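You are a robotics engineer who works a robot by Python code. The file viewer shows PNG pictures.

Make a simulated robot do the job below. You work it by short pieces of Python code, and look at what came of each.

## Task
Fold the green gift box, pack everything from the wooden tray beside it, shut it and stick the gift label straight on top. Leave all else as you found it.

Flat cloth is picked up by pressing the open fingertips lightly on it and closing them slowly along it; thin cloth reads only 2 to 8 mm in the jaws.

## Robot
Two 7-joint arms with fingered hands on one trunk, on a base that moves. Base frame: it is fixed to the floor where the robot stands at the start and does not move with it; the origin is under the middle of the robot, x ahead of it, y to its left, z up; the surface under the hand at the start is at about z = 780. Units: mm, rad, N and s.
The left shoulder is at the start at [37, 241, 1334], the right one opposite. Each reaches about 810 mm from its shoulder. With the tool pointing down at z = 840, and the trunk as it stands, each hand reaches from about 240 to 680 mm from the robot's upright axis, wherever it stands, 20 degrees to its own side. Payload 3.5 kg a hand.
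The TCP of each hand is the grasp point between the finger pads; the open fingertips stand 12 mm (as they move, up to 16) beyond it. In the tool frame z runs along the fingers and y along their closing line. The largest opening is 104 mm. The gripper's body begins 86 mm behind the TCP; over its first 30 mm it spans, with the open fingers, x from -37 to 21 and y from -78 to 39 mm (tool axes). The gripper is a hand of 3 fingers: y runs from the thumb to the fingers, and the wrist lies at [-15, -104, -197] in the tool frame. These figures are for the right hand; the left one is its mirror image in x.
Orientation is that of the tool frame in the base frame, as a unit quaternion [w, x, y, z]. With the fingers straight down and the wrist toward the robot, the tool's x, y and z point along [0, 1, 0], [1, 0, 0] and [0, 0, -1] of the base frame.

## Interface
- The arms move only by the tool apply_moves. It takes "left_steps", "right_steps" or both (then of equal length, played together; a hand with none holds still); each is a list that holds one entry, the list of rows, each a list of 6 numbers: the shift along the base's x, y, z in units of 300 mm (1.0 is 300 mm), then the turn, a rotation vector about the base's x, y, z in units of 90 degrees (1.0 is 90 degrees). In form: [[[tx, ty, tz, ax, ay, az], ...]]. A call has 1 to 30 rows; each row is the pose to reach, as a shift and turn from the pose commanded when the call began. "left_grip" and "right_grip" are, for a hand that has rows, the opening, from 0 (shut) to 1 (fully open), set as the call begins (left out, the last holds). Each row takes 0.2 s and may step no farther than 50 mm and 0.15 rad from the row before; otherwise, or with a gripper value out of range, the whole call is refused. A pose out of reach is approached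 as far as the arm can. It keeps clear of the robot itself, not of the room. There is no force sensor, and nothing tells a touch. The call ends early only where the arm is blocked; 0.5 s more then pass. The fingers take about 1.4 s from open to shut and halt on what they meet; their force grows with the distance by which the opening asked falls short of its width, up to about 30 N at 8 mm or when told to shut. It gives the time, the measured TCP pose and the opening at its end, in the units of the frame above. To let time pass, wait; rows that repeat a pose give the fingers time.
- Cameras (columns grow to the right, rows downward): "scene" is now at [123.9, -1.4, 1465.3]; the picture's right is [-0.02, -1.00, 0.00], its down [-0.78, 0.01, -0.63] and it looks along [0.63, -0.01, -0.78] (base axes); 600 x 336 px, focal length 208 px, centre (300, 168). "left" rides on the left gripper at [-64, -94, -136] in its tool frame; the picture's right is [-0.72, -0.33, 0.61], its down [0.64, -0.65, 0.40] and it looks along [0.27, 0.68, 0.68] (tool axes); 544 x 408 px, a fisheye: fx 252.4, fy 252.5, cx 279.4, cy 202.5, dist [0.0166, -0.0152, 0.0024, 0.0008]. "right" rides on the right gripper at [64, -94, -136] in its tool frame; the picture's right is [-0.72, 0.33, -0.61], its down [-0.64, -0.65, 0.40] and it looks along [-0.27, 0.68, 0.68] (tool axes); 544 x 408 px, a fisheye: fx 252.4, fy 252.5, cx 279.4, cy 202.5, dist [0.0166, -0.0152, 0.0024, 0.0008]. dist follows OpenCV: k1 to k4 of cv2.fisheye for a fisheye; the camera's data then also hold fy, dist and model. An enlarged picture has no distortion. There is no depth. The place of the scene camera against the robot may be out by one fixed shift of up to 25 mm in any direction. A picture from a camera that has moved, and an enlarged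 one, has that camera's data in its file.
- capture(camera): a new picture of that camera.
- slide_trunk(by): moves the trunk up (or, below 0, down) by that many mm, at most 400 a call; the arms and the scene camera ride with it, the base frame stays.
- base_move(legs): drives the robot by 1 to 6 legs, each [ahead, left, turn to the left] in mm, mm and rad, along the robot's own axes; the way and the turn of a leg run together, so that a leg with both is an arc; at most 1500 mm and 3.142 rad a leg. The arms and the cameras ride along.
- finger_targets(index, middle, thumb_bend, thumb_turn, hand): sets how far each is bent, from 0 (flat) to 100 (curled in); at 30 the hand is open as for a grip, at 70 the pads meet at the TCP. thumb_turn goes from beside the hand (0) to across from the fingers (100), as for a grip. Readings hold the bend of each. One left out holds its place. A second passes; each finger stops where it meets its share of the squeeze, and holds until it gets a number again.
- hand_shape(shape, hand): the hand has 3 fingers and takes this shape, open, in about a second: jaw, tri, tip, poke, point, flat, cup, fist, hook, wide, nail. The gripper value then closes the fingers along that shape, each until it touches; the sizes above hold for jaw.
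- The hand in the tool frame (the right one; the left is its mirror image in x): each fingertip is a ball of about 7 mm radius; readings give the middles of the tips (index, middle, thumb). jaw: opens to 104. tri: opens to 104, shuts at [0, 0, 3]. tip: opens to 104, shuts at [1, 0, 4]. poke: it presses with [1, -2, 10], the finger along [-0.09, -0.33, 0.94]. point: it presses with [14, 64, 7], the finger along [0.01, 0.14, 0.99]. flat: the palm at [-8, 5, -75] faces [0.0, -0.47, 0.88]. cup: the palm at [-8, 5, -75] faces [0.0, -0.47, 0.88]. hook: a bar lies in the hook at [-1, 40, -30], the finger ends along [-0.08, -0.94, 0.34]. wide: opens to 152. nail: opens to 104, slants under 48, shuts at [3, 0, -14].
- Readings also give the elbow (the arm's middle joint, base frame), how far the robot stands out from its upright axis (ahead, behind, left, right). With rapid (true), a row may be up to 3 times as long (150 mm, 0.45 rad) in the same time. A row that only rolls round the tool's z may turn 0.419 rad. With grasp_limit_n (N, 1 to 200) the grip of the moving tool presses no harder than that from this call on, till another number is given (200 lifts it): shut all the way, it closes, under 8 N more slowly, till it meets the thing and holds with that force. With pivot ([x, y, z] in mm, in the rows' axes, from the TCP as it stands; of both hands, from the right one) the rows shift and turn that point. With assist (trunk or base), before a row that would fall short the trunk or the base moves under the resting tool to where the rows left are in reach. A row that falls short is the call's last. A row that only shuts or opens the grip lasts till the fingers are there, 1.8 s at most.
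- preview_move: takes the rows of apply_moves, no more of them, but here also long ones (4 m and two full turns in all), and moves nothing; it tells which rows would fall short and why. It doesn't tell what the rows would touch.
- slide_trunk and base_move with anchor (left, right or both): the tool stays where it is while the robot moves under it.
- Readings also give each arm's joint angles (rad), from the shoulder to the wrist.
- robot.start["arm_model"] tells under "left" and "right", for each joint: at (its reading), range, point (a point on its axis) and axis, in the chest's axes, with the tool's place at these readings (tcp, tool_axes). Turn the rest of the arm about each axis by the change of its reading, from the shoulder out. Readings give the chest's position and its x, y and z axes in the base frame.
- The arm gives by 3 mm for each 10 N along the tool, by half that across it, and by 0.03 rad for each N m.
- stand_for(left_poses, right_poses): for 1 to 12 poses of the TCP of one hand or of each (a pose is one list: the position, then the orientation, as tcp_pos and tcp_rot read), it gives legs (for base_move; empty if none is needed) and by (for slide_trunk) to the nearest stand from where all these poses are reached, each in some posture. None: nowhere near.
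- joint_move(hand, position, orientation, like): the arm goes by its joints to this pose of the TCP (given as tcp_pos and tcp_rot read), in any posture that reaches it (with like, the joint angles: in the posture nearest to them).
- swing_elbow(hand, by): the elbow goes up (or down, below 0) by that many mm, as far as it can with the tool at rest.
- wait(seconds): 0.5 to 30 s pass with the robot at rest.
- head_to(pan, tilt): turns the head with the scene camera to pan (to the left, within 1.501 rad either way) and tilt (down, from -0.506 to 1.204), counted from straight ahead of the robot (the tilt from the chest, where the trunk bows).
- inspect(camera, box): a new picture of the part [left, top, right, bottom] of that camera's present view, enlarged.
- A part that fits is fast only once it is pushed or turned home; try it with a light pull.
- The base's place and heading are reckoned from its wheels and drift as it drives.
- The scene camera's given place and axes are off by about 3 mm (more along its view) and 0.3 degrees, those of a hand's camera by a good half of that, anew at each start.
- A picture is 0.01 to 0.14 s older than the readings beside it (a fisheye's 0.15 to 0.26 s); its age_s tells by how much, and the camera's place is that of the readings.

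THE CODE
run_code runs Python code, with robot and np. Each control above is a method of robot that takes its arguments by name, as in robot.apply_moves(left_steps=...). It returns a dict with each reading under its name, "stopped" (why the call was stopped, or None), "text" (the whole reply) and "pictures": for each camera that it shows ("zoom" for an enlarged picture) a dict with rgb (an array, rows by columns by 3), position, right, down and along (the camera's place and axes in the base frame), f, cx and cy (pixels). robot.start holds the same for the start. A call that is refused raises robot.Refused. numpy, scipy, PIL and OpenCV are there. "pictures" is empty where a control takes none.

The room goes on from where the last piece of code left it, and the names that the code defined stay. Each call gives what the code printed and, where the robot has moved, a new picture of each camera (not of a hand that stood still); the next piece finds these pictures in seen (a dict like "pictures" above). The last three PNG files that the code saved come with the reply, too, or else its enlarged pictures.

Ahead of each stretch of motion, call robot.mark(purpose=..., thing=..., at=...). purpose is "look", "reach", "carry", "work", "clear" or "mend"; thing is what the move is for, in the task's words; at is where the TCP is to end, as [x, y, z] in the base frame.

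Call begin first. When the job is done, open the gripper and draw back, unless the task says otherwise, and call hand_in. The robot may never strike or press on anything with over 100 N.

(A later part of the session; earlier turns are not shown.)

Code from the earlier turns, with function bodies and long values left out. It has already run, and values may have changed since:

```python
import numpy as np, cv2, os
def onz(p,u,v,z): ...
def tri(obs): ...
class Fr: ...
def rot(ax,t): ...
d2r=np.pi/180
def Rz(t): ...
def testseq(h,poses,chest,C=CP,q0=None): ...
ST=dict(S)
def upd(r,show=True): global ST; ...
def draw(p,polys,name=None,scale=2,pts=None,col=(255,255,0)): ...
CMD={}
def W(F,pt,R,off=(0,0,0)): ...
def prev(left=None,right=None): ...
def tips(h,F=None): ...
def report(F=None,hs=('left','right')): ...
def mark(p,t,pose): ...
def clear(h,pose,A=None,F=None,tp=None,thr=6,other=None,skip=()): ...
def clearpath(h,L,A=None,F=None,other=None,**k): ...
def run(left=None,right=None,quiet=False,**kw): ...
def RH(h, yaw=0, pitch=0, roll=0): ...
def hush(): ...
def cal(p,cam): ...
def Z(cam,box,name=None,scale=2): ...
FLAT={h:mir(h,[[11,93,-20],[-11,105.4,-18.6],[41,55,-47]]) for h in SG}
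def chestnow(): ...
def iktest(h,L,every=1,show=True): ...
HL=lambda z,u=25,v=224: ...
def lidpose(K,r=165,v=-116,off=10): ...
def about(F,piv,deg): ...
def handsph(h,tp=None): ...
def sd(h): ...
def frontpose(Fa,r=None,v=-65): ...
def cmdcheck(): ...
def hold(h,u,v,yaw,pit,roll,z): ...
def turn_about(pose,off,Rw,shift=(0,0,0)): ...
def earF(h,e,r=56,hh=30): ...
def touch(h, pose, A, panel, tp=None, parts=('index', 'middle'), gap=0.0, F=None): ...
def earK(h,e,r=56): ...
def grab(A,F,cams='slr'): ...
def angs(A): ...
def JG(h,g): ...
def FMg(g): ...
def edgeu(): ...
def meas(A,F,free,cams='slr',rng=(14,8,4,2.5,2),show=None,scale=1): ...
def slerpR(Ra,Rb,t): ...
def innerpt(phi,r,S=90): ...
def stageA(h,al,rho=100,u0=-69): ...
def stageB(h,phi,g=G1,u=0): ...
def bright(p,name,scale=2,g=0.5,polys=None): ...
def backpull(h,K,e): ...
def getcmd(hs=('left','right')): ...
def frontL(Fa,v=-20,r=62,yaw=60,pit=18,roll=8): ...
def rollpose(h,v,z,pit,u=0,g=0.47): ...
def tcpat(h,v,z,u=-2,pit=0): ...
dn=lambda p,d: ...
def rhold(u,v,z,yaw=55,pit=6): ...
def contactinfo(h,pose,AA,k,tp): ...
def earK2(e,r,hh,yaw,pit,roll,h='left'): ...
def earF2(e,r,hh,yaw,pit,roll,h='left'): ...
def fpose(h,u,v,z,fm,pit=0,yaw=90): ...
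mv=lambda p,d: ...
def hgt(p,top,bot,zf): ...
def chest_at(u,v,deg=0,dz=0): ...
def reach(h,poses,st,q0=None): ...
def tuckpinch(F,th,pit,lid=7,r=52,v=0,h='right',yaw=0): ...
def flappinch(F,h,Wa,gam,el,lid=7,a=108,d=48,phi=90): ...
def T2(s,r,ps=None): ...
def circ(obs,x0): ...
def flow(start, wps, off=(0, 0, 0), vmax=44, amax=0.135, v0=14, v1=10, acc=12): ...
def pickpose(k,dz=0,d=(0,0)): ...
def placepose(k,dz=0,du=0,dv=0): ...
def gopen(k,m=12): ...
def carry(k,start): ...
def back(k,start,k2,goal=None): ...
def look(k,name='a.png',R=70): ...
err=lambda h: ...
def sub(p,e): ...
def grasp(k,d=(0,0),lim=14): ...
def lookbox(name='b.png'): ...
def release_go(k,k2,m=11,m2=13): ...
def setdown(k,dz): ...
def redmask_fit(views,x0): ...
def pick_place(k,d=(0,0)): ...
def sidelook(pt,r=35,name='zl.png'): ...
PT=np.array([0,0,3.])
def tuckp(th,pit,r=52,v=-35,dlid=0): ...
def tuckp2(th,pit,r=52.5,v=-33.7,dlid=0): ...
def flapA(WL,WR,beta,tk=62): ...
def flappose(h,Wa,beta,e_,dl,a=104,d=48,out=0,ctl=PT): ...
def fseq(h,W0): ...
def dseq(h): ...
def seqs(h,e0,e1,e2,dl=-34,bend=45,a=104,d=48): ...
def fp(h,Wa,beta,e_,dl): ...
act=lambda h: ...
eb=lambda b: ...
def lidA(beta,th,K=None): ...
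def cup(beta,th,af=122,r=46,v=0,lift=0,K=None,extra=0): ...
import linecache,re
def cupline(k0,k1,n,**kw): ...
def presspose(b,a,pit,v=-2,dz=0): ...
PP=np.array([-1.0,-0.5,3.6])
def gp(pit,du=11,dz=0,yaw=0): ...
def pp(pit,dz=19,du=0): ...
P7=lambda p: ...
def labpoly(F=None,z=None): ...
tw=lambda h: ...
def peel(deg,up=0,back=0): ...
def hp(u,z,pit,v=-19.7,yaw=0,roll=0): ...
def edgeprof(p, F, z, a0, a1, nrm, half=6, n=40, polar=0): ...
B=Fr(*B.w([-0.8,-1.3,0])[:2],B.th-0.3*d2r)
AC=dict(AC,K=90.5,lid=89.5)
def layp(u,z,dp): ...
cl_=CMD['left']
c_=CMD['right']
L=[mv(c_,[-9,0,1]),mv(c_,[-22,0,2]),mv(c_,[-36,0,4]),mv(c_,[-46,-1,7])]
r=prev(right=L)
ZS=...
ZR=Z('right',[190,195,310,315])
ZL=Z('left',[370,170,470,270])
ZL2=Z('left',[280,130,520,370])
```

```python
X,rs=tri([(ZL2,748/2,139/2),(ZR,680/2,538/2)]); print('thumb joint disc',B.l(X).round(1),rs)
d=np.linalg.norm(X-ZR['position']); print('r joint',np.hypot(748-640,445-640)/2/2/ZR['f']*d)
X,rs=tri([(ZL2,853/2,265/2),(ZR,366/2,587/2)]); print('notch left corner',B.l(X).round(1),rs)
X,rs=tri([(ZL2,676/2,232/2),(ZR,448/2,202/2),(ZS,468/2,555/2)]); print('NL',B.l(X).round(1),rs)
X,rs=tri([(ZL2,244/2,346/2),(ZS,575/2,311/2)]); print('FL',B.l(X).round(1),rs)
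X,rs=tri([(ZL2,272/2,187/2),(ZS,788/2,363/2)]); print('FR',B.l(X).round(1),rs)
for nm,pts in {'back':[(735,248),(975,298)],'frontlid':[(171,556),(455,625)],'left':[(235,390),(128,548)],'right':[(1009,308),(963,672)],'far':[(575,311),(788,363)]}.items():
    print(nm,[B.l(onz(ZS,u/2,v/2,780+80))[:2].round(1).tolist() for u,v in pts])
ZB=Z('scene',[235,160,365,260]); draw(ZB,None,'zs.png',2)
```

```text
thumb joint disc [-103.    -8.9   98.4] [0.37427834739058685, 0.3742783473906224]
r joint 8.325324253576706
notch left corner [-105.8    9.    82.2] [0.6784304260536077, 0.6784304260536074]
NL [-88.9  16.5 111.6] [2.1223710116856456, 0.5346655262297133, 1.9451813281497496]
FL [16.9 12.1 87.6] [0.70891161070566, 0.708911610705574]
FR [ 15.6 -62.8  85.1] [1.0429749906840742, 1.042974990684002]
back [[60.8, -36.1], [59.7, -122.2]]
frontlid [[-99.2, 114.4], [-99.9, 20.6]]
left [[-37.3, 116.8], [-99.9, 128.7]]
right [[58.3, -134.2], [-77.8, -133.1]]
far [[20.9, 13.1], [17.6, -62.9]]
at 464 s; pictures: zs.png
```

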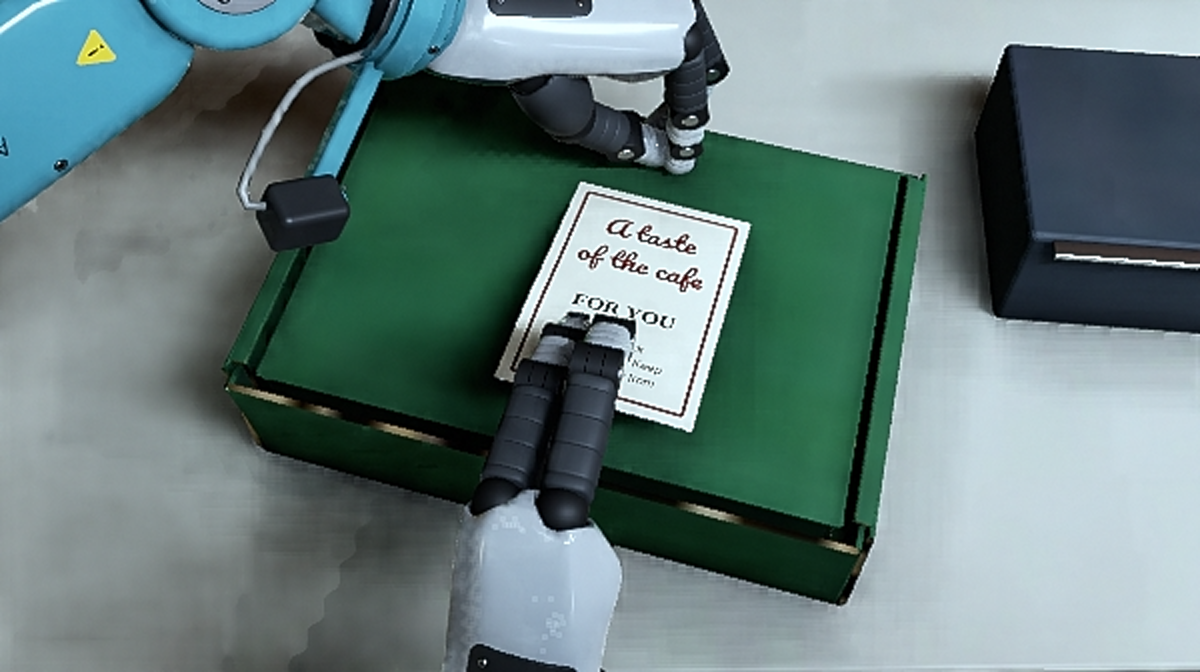

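```python
print(FLAT)
ks=sorted([k for k in linecache.cache if re.match(r'^code\d+$',k)],key=lambda k:int(k[4:]))
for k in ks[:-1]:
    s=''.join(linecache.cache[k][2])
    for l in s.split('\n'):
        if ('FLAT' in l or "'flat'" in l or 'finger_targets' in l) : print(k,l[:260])
```

```text
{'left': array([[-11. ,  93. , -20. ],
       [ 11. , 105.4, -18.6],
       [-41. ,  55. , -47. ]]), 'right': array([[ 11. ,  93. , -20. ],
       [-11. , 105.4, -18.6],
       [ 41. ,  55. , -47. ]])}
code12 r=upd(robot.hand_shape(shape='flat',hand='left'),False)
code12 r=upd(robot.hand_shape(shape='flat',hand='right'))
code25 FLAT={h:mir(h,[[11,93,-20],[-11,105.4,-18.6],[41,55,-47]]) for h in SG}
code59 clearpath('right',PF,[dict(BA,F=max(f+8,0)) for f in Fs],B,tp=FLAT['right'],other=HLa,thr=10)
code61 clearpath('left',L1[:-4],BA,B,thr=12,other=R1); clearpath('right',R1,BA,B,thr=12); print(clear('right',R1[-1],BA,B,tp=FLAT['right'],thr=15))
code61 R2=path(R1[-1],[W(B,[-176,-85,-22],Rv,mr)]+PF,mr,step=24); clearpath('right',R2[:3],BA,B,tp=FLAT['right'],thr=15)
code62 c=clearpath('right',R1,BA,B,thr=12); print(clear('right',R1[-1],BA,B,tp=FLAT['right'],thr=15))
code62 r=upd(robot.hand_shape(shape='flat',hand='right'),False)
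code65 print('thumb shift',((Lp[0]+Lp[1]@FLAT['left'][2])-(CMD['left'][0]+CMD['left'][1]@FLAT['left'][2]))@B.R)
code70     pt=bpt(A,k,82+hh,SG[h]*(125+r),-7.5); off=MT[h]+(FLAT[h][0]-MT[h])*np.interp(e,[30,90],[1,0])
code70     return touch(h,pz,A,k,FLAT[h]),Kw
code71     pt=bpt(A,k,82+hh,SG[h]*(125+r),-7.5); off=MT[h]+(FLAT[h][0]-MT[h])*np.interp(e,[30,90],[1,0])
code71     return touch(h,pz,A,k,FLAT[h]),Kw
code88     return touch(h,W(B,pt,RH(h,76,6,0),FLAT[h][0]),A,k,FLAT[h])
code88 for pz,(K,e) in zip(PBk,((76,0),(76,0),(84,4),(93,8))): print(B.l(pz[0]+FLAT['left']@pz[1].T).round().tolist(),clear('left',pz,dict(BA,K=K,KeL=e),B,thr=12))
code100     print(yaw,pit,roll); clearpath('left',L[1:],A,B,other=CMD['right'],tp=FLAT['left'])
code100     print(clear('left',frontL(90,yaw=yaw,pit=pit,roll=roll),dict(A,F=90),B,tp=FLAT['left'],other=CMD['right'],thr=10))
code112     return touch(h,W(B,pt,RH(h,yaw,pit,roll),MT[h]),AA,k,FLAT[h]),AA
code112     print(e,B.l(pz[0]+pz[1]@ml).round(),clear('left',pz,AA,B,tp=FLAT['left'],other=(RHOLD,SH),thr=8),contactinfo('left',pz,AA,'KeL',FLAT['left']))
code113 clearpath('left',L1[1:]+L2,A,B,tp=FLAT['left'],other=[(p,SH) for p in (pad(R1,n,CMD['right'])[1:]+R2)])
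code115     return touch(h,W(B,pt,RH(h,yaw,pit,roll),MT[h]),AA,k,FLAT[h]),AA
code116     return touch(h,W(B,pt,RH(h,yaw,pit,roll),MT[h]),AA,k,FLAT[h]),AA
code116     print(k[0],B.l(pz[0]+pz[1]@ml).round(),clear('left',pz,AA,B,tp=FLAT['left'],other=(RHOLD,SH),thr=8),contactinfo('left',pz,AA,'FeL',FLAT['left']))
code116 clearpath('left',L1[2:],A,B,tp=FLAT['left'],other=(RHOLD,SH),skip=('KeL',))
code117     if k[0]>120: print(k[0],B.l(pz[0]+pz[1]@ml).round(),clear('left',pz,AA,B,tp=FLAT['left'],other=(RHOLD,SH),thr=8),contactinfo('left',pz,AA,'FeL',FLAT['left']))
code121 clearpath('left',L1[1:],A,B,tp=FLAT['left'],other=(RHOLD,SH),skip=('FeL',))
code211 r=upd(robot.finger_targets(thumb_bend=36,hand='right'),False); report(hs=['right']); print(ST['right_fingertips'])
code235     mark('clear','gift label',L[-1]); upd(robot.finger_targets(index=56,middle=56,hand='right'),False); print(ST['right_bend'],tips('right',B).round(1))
at 464 s; pictures: none, as the robot has not moved
```

```python
def boxedges(F,p=None,show=True):
    p=p or Z('scene',[232,155,362,255]); out={}
    for nm,a0,a1,nr,ax,z,pol in(('backR',(81,-112),(81,-50),(1,0),0,80.5,1),('left',(-75,129),(-35,129),(0,1),1,81,1),('right',(-70,-129),(70,-129),(0,-1),1,81,1),('frontL',(-81,50),(-81,110),(-1,0),0,77,-1),('frontR',(-81,-110),(-81,-65),(-1,0),0,77,-1)):
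        Q=edgeprof(p,F,z,a0,a1,nr,half=4.5,polar=pol); f=np.polyfit(Q[:,1-ax],Q[:,ax],1); out[nm]=(np.median(Q[:,1-ax]),np.median(Q[:,ax]))
        if show: print(nm,np.round(out[nm],2),np.degrees(f[0]).round(2),np.std(Q[:,ax]-np.polyval(f,Q[:,1-ax])).round(2))
    return out
Bprev=B; Bn=Fr(*B.w([-19.8,-3.0,0])[:2],B.th-0.5*d2r); o=boxedges(Bn); hush()
for nm,(u,v),z in(('FL',(575,311),82),('FR',(788,363),82),('NL',(468,555),111),('NR',(716,622),111)): print(nm,Bn.l(onz(ZS,u/2,v/2,780+z)).round(1))
FM=FLAT['left'][:2].mean(0)
for yw in(70,80,90):
    pr=W(Bn,[36,-20,88],RH('left',yw,22,8.6),FM); o2=testseq('left',[pr],*chestnow(),ST['left_joint angles'])
    print(yw,Bn.l(pr[0]+FLAT['left']@pr[1].T).round(1).tolist(),o2[0][0].round(1),round(o2[0][1],1),Bn.l(o2[0][3]).round(),clear('left',pr,AC,Bn,tp=FLAT['left'],thr=22,other=(mv(CMD['right'],[22,0,10]),JG('right',0.3))))
```

```text
backR [-81.   80.1] 0.82 0.23
left [-55.  130.8] -0.82 0.15
right [   0.  -129.1] -0.89 0.12
frontL [ 80. -79.] 0.88 0.17
frontR [-87.5 -81.7] 0.99 0.14
FL [39.3 16.1 82. ]
FR [ 36.7 -59.6  82. ]
NL [-70.9  19.7 111. ]
NR [-73.4 -56.  111. ]
70 [[23.6, -17.5, 87.8], [48.4, -22.5, 88.2], [-16.5, 17.9, 102.5]] [ 0.7  0.4 -0.9  1.2 -1.3  1.1  1.8] 0.0 [-278.  288.  238.] {'index/lid': 0.2, 'middle/lid': 0.6, 'thumb/lid': 14.4, 'thumb/SL': 17.3, 'thumb/BL': 16.8, 'thumb/IL': 17.8, 'thumb/WL': 18.8, 'thumb/o_thumb': 32.5, 'palm/lid': 17.6, 'palm/SL': 17.8, 'palm/BL': 17.3, 'palm/IL': 17.8, 'palm/WL': 18.9}
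80 [[24.2, -15.3, 87.8], [47.8, -24.7, 88.2], [-9.1, 26.4, 102.5]] [ 0.9  0.3 -0.9  0.9 -1.3  1.3  1.6] 0.0 [-233.  261.  257.] {'index/lid': 0.2, 'middle/lid': 0.6, 'thumb/lid': 14.4, 'thumb/SL': 17.6, 'thumb/BL': 16.3, 'thumb/IL': 16.7, 'thumb/WL': 17.8, 'palm/lid': 17.6, 'palm/SL': 18.1, 'palm/BL': 17.1, 'palm/IL': 17.5, 'palm/WL': 18.8}
90 [[25.2, -13.4, 87.8], [46.8, -26.6, 88.2], [-0.4, 33.5, 102.5]] [ 1.1  0.  -1.1  0.2 -1.1  1.5  1.2] 0.8 [-165.  186.  308.] {'index/lid': 0.2, 'middle/lid': 0.6, 'thumb/lid': 14.4, 'thumb/SL': 17.7, 'thumb/BL': 15.9, 'thumb/IL': 16.4, 'thumb/WL': 17.7, 'palm/lid': 17.6, 'palm/SL': 17.8, 'palm/BL': 17.3, 'palm/IL': 17.8, 'palm/WL': 18.9}
at 464 s; pictures: none, as the robot has not moved
```

```python
B=Fr(*Bn.w([0.5,0.45,0])[:2],Bn.th-0.87*d2r)
TGT=lambda:{'t':np.array([B.w(p) for p in [(57.3,17.8,80),(57.3,-57.2,80),(-57.3,-57.2,78),(-57.3,17.8,78)]])}
FM=FLAT['left'][:2].mean(0); RP=RH('left',72,22,8.6)
pin=lambda z,u=36:W(B,[u,-20,z],RP,FM)
cl_=CMD['left']; up=pin(168); print(B.l(up[0]).round())
LL=flow(cl_,[(cl_[0]+[0,0,26],cl_[1],14),up],PT,vmax=30,v0=12,v1=10); clearpath('left',LL[1:],AC,B,tp=JG('left',0),thr=14,other=(CMD['right'],np.array(ST['right_fingertips'])))
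c_=CMD['right']; Xf=B.w([37.8,-21.65,81]); Rr=Rz(0.9); end=(Xf+Rr@(c_[0]-Xf)+B.R@[20.5,0.5,7],Rr@c_[1])
LR=[c_,c_]+flow(c_,[end],PP,vmax=8,v0=5,v1=4,acc=3); print(len(LL),len(LR))
r=prev(left=LL,right=LR)
if 'every row is in reach' in r['text']:
    mark('mend','gift label',end); run(left=LL,right=LR)
    ZS=Z('scene',[255,160,345,240]); draw(ZS,TGT(),'zs.png',2)
    ZR=Z('right',[190,195,310,315]); bright(ZR,'zr.png',2,0.45)
    ZL=Z('left',[270,110,450,290]); bright(ZL,'zl.png',2,0.8)
```

```text
[  7.  60. 113.]
left clearance {}
5 6
6 rows; every row is in reach
left fingertips at the last pose, as now bent (base frame): [[636.0, 192.0, 891.0], [654.0, 194.0, 889.0], [644.0, 199.0, 891.0]]
right fingertips at the last pose, as now bent (base frame): [[577.0, 147.0, 915.0], [571.0, 132.0, 916.0], [565.0, 144.0, 889.0]]
left tcp [  8.9  58.5 112.8] err [ 1.9 -1.3 -0.3] 0.006 tips [[3.2, 51.1, 111.5], [19.8, 59.4, 108.9], [7.7, 61.0, 110.6]] open 0.1 bend [70.0, 72.0, 72.0, 100.0] q [0.8, 0.48, -0.81, 1.39, -1.39, 1.2, 2.04] elbow [-272.  296.  257.]
right tcp [-45.2 -20.9 114.6] err [ 1.  -1.1 -2.1] 0.009 tips [[-34.1, -13.7, 134.8], [-35.2, -29.5, 134.2], [-44.7, -20.9, 108.5]] open 14.3 bend [58.0, 58.0, 71.0, 100.0] q [0.29, 0.06, -1.44, 1.39, -1.71, -1.71, 1.74] elbow [-238. -307.  158.]
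at 466 s; pictures: scene, right, left, zs.png, zr.png, zl.png
```

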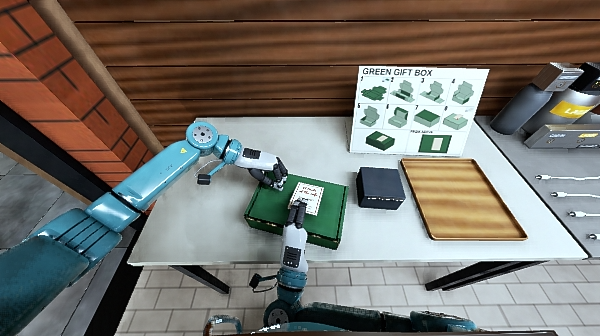

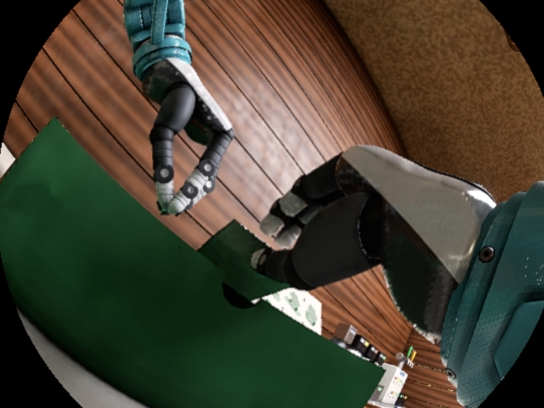

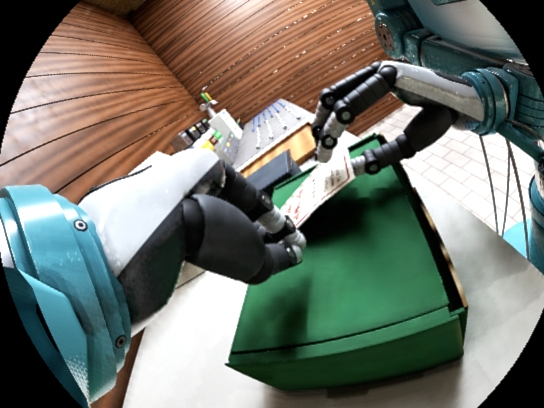

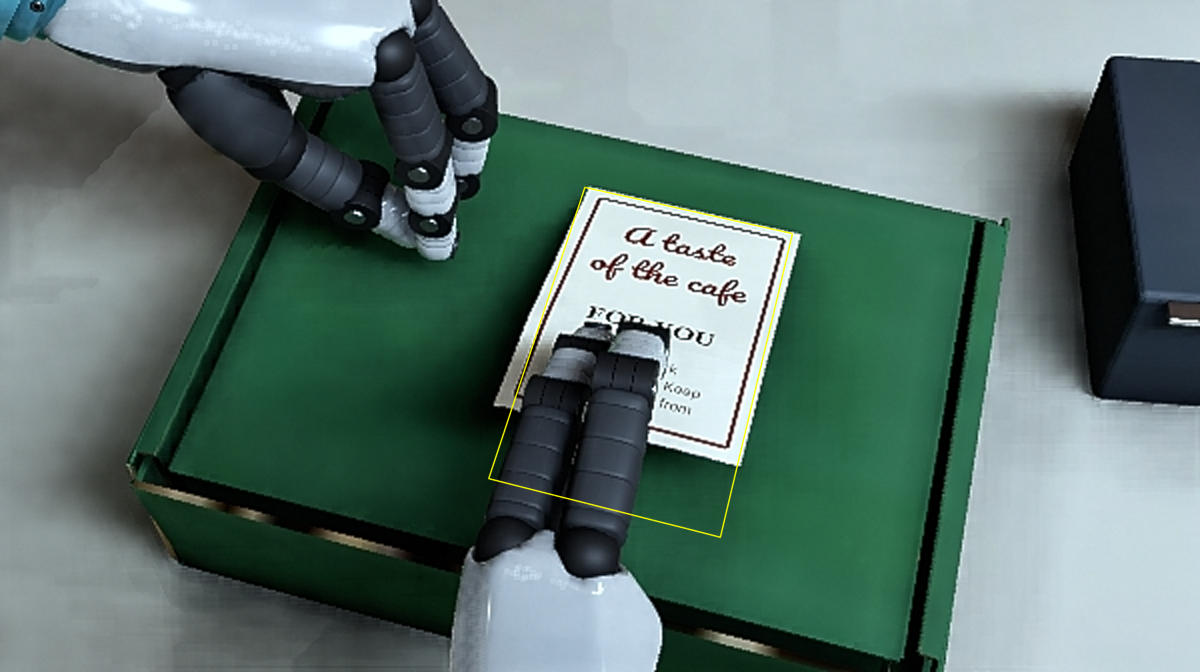

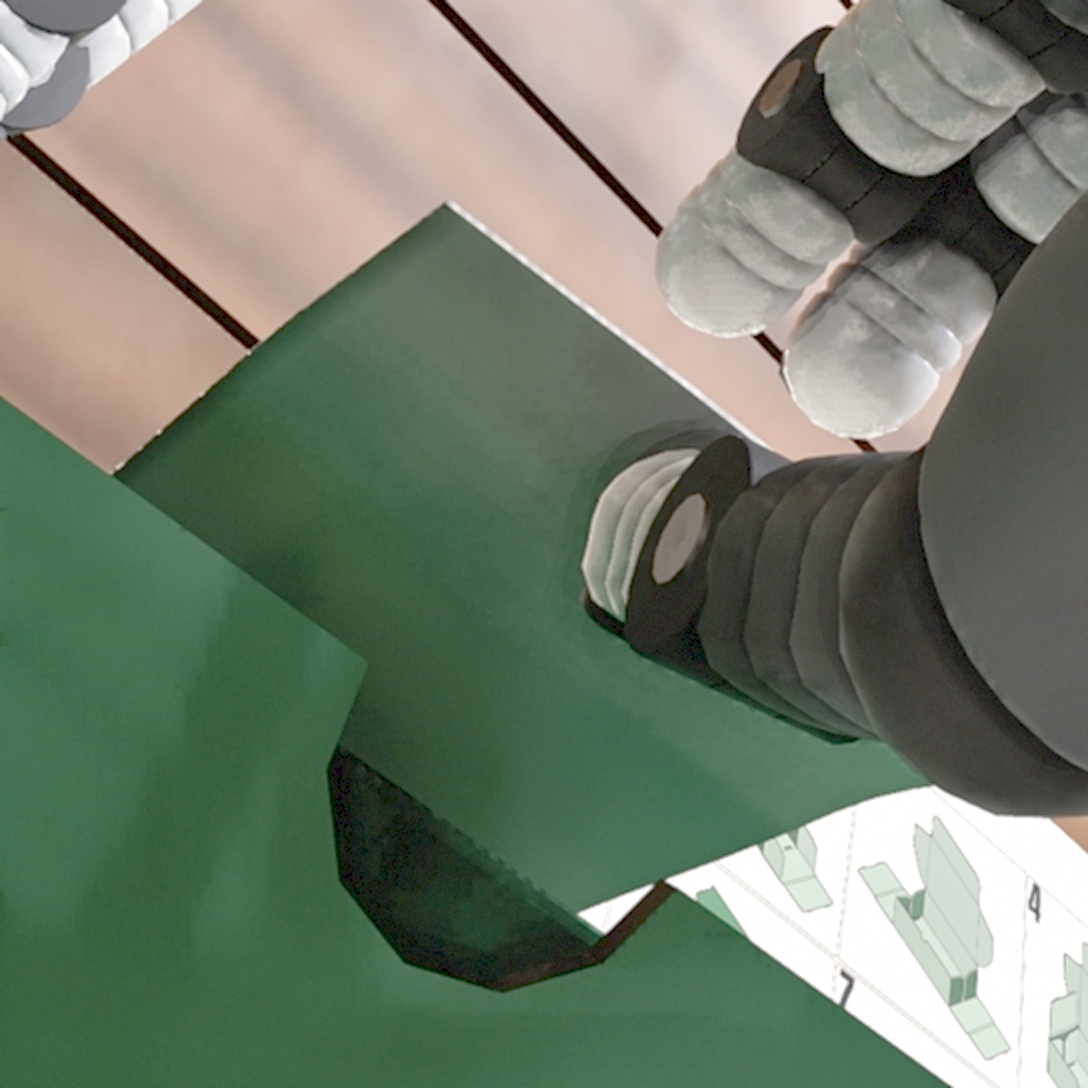

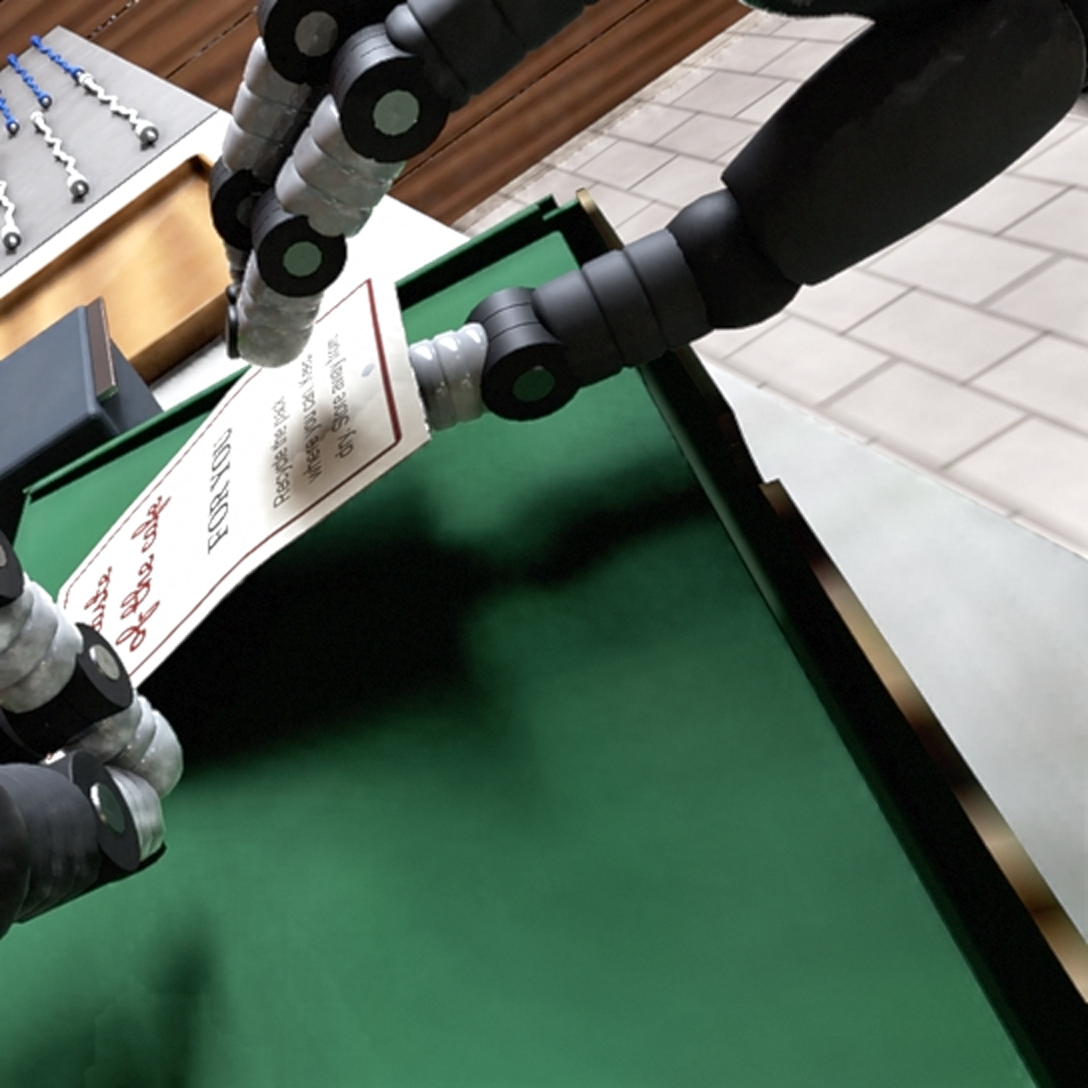

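```python
mark('mend','gift label',pin(88))
upd(robot.hand_shape(shape='flat',hand='left'),False); print(tips('left',B).round(1),ST['left_fingertips'])
c_=CMD['right']; Tt=np.array(ST['right_fingertips'])[2]; Pt=c_[0]+c_[1]@Tt; Rr=rot(B.R@[0,1,0],8*d2r)
end=(Pt+B.R@[-3,0.5,-10]-Rr@c_[1]@Tt,Rr@c_[1]); LR=flow(c_,[end],Tt,vmax=5,amax=0.05,v0=4,v1=4)
e=err('left'); LL=flow(CMD['left'],[sub(pin(104),e)],FM,vmax=24,v0=12,v1=10); print(len(LL),len(LR))
print(clear('right',end,AC,B,thr=12),clear('left',pin(84),AC,B,thr=14,other=(end,np.array(ST['right_fingertips']))))
r=prev(left=LL,right=LR)
if 'every row is in reach' in r['text']:
    run(left=LL,right=LR)
    ZS=Z('scene',[255,160,345,240]); draw(ZS,TGT(),'zs.png',2)
    ZL=Z('left',[250,60,450,260]); bright(ZL,'zl.png',2,0.8)
```

```text
[[ 25.6 -19.  170. ]
 [ 48.5 -23.  162.4]
 [-16.8  17.7 180. ]] [[-10.9, 94.5, -22.0], [11.1, 101.6, -14.0], [-43.8, 53.9, -44.7]]
4 3
{} {'index/lid': -1.4, 'middle/lid': -6.5, 'thumb/lid': 8.3, 'thumb/SL': 13.3, 'thumb/BL': 12.8, 'thumb/IL': 13.7, 'palm/lid': 13.6, 'palm/SL': 13.9, 'palm/BL': 13.3, 'palm/IL': 13.7}
4 rows; every row is in reach
left fingertips at the last pose, as now bent (base frame): [[629.0, 122.0, 886.0], [649.0, 109.0, 878.0], [604.0, 171.0, 898.0]]
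right fingertips at the last pose, as now bent (base frame): [[578.0, 147.0, 904.0], [571.0, 132.0, 904.0], [562.0, 145.0, 879.0]]
left tcp [ 4.3 61.1 50.4] err [-0.8 -0.1  1. ] 0.006 tips [[20.2, -16.4, 110.4], [45.0, -22.4, 106.2], [-17.9, 19.4, 120.4]] open 0.0 bend [0.0, 0.0, 32.0, 0.0] q [0.75, 0.43, -0.82, 1.22, -1.37, 1.18, 1.85] elbow [-277.  279.  237.]
right tcp [-50.5 -19.7 106.8] err [-2.1 -0.4  0.1] 0.012 tips [[-36.6, -12.4, 125.2], [-37.9, -28.2, 124.9], [-50.8, -19.7, 100.7]] open 14.3 bend [58.0, 58.0, 71.0, 100.0] q [0.26, 0.07, -1.42, 1.49, -1.62, -1.66, 1.67] elbow [-249. -315.  155.]
at 469 s; pictures: scene, right, left, zs.png, zl.png
```

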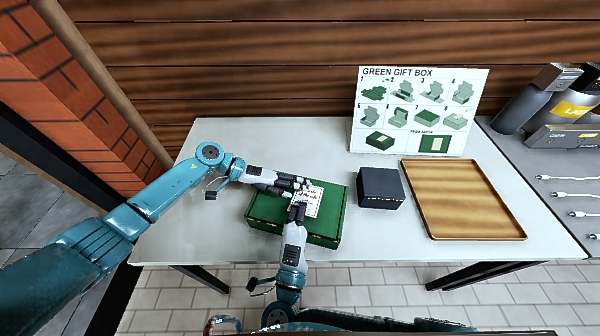

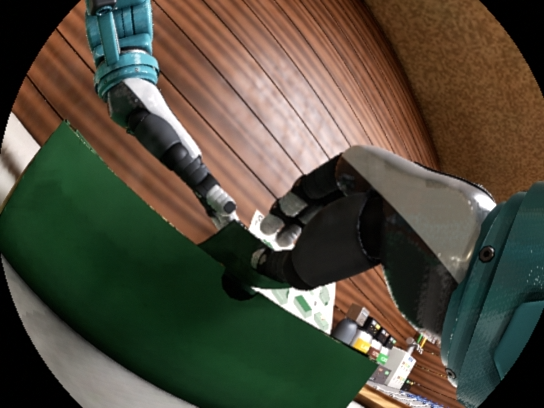

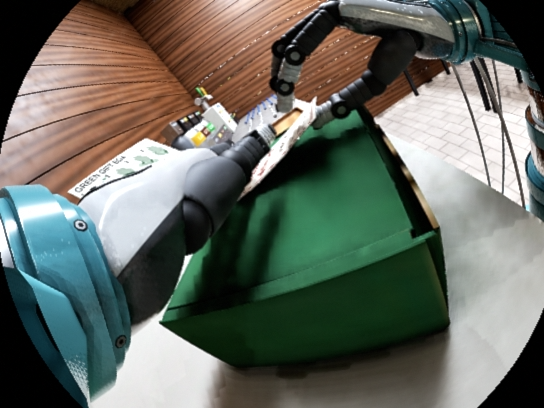

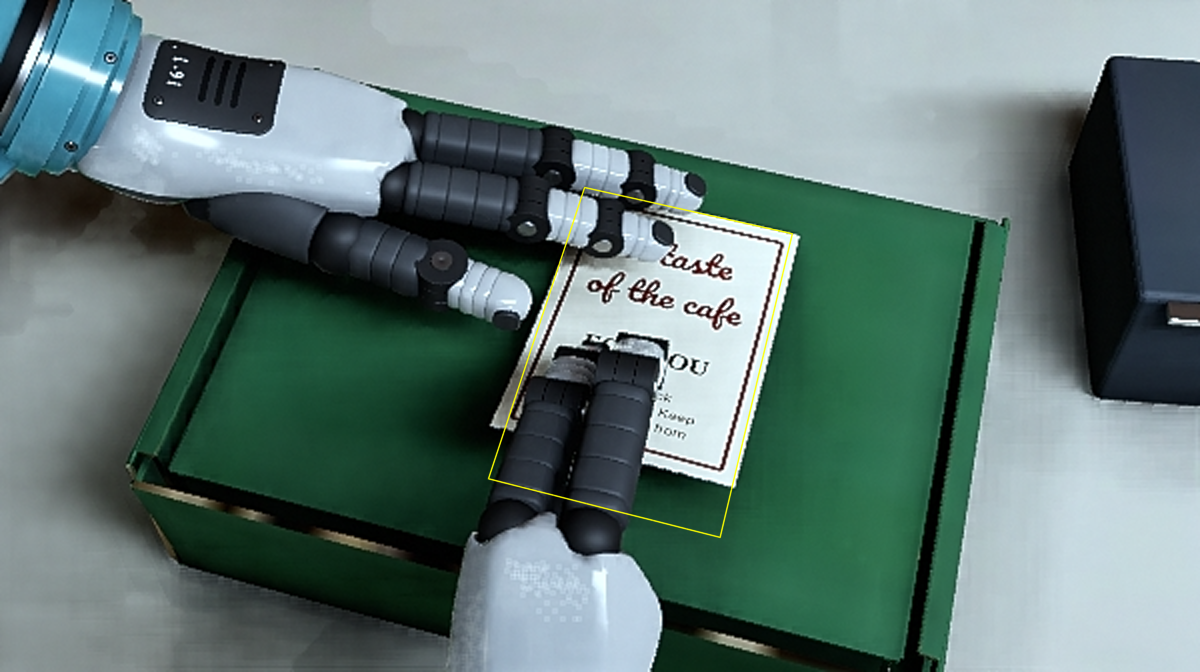

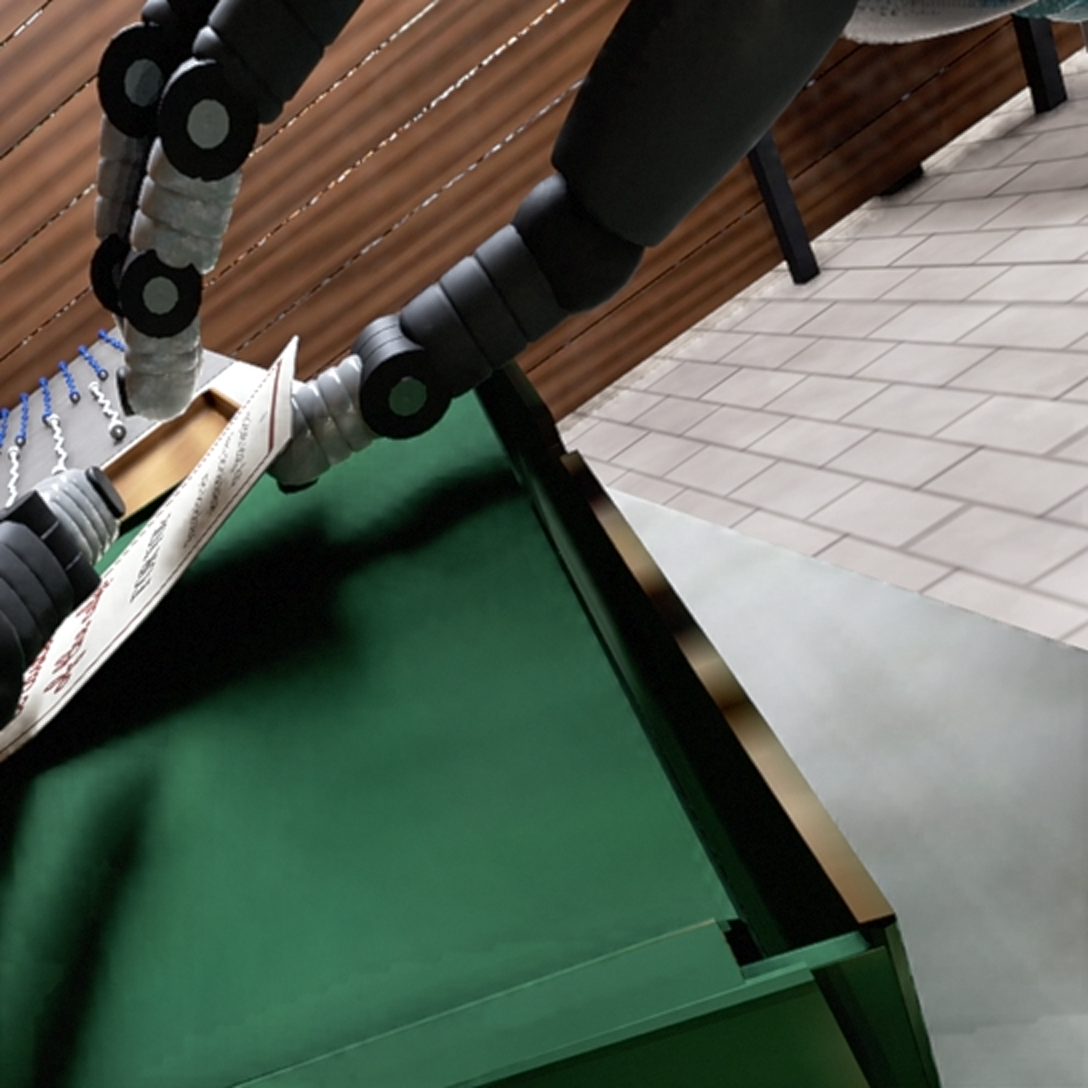

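```python
tl=np.array(ST['left_fingertips']); FM=tl[:2].mean(0); print(tl)
RP=RH('left',72,21,2); print((tl@RP.T).round(1))
pin=lambda z,u=37.5,v=-13:W(B,[u,v,z],RP,FM); e=err('left')
LL=[sub(pin(z),e) for z in(98,90,84,79)]
print(clear('left',pin(88),AC,B,thr=20))
mark('work','gift label',LL[-1]); run(left=LL); report(hs=['right'])
ZS=Z('scene',[255,160,345,240]); draw(ZS,TGT(),'zs.png',2)
ZL=Z('left',[230,60,430,260]); bright(ZL,'zl.png',2,0.8)
ZR=Z('right',[190,195,310,315]); bright(ZR,'zr.png',2,0.45)
```

```text
[[-12.   95.5 -24.5]
 [ 10.9 106.2 -19. ]
 [-41.   56.9 -47. ]]
[[ 14.2 -79.7  57.5]
 [ 39.6 -84.4  55.4]
 [-26.4 -46.2  65.6]]
{'index/lid': 1.4, 'middle/lid': -0.6, 'thumb/lid': 9.0, 'thumb/SL': 17.4, 'thumb/BL': 15.4, 'thumb/IL': 15.8, 'thumb/WL': 16.8, 'palm/lid': 18.4, 'palm/SL': 19.5, 'palm/BL': 18.3, 'palm/IL': 18.8}
left tcp [14.3 68.4 25.5] err [ 2.9 -0.7  4. ] 0.017 tips [[28.0, -11.9, 87.2], [51.9, -16.4, 87.4], [-13.0, 23.3, 91.4]] open 0.0 bend [0.0, 0.0, 32.0, 0.0] q [0.7, 0.43, -0.81, 1.2, -1.41, 1.08, 1.74] elbow [-286.  276.  231.]
right tcp [-50.4 -19.5 106.7] err [-2.  -0.3  0. ] 0.012 tips [[-36.6, -12.3, 125.1], [-37.8, -28.0, 124.8], [-51.2, -19.4, 99.1]] open 14.6 bend [58.0, 58.0, 71.0, 100.0] q [0.26, 0.07, -1.42, 1.49, -1.62, -1.66, 1.67] elbow [-248. -313.  156.]
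at 470 s; pictures: scene, left, zs.png, zl.png, zr.png
```

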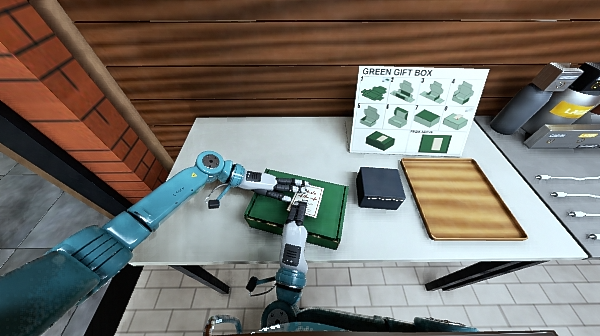

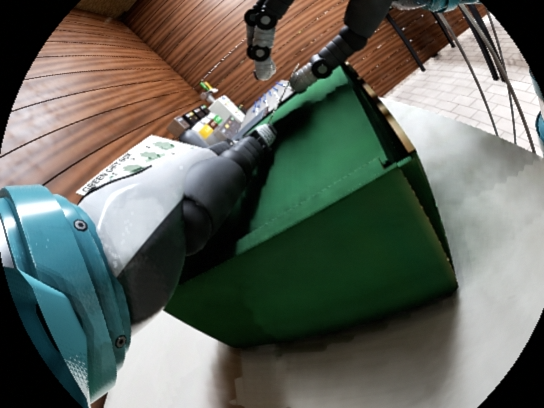

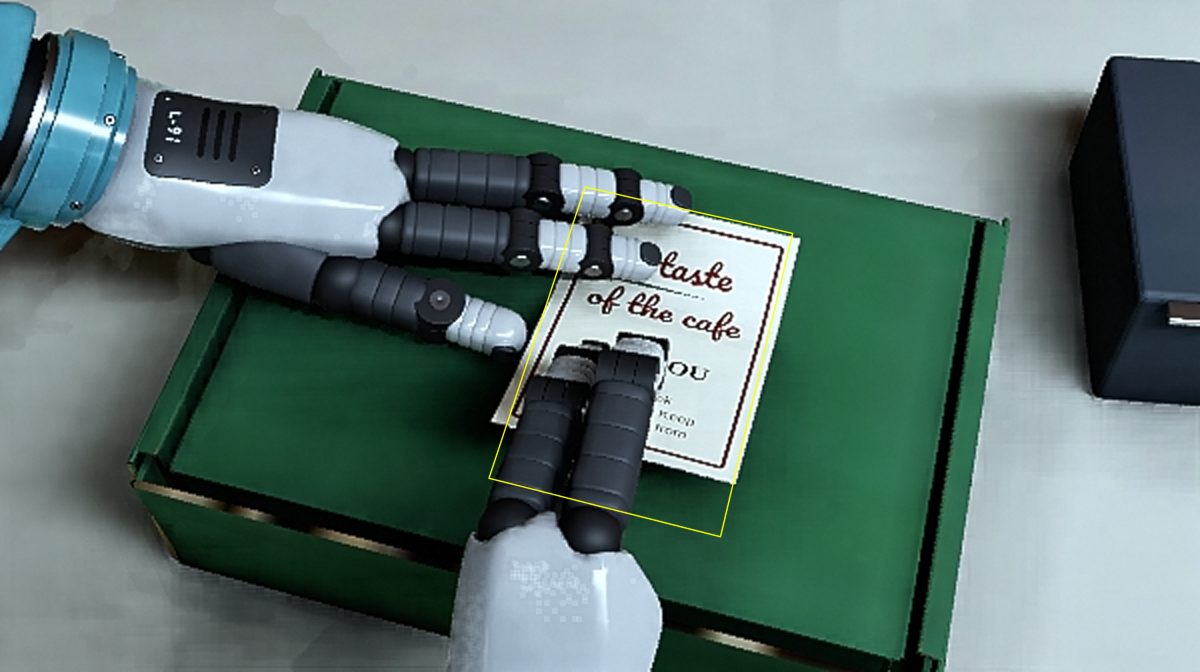

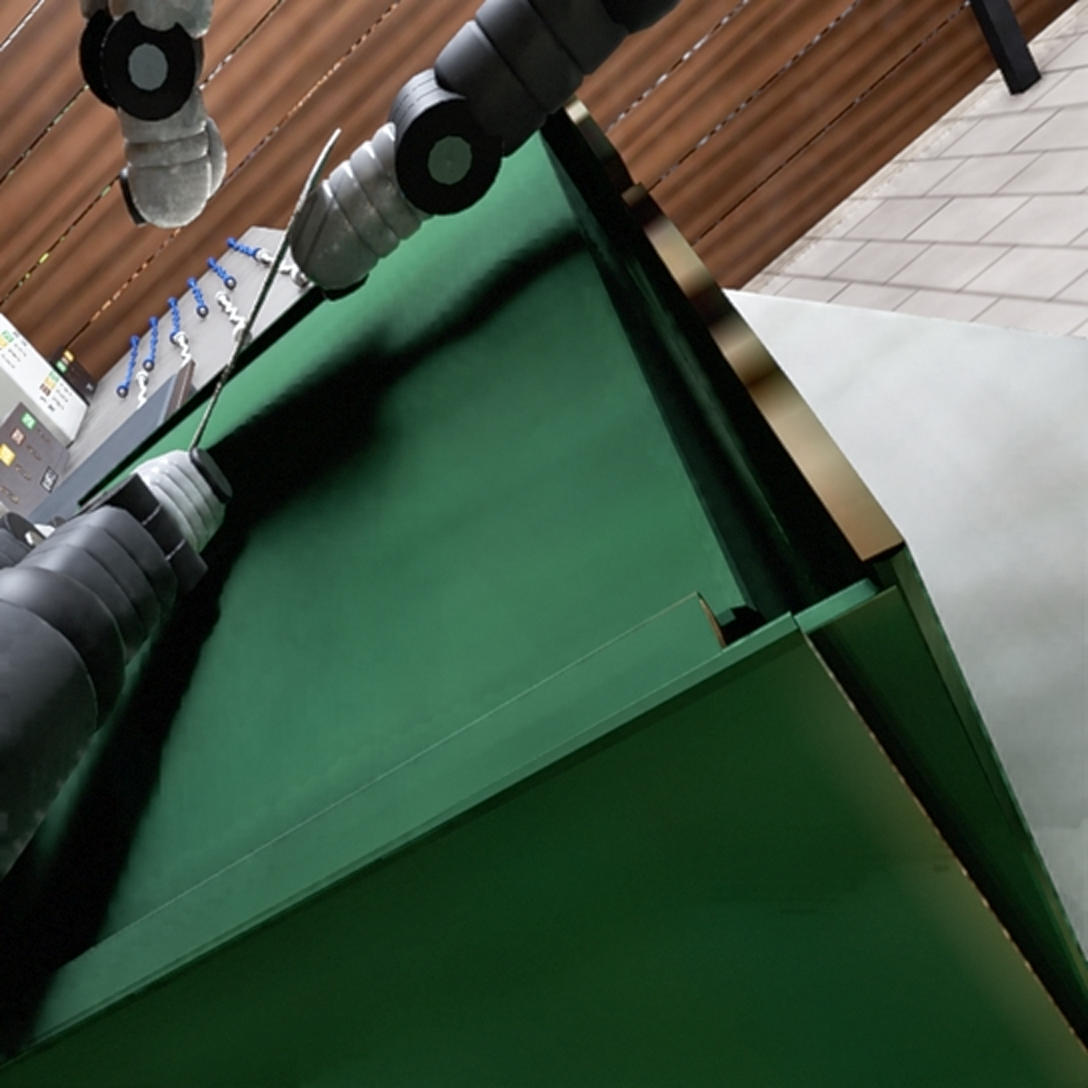

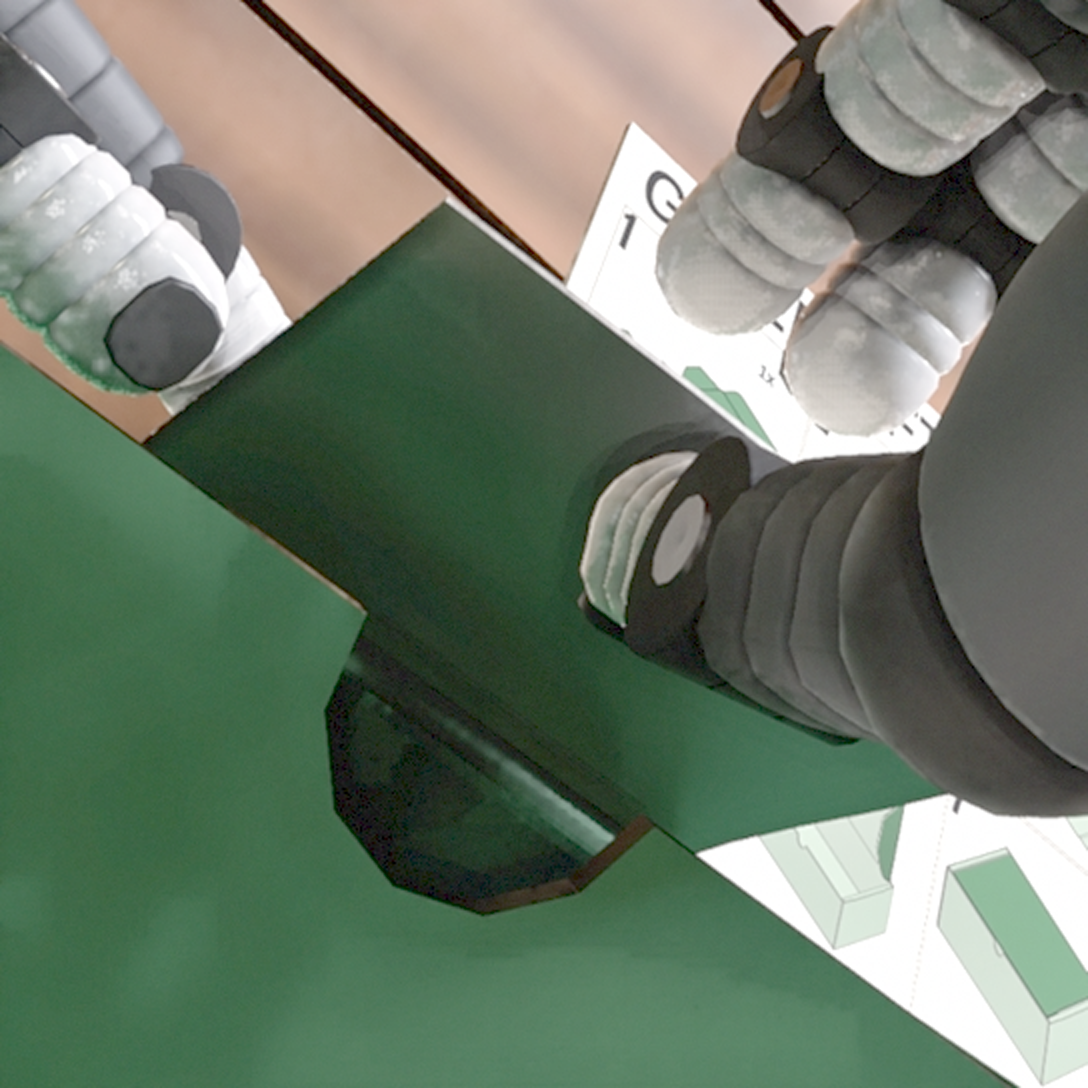

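```python
c_=CMD['right']; cl_=CMD['left']
LL=[mv(cl_,[0,0,-5])]; LR=[c_,c_,mv(c_,[-3,0,-0.7]),mv(c_,[-6,0,-1.4]),mv(c_,[-9,0,-2])]
mark('clear','gift label',LR[-1]); run(left=LL,right=LR)
ZS=Z('scene',[255,160,345,240]); draw(ZS,TGT(),'zs.png',2)
ZL=Z('left',[230,60,430,260]); bright(ZL,'zl.png',2,0.8)
ZR=Z('right',[190,195,310,315]); bright(ZR,'zr.png',2,0.45)
```

```text
left tcp [14.  68.3 24.8] err [ 2.6 -0.8  8.3] 0.036 tips [[26.7, -11.5, 85.9], [51.0, -16.4, 85.6], [-13.9, 24.4, 91.3]] open 0.0 bend [0.0, 0.0, 32.0, 0.0] q [0.69, 0.42, -0.8, 1.18, -1.39, 1.08, 1.7] elbow [-285.  277.  231.]
right tcp [-58.2 -19.5 103.6] err [-0.8 -0.2 -1.1] 0.011 tips [[-44.4, -12.3, 122.0], [-45.6, -28.0, 121.7], [-58.9, -19.5, 95.2]] open 16.1 bend [58.0, 58.0, 71.0, 100.0] q [0.24, 0.06, -1.42, 1.47, -1.63, -1.67, 1.68] elbow [-253. -312.  153.]
at 472 s; pictures: scene, right, zs.png, zl.png, zr.png
```

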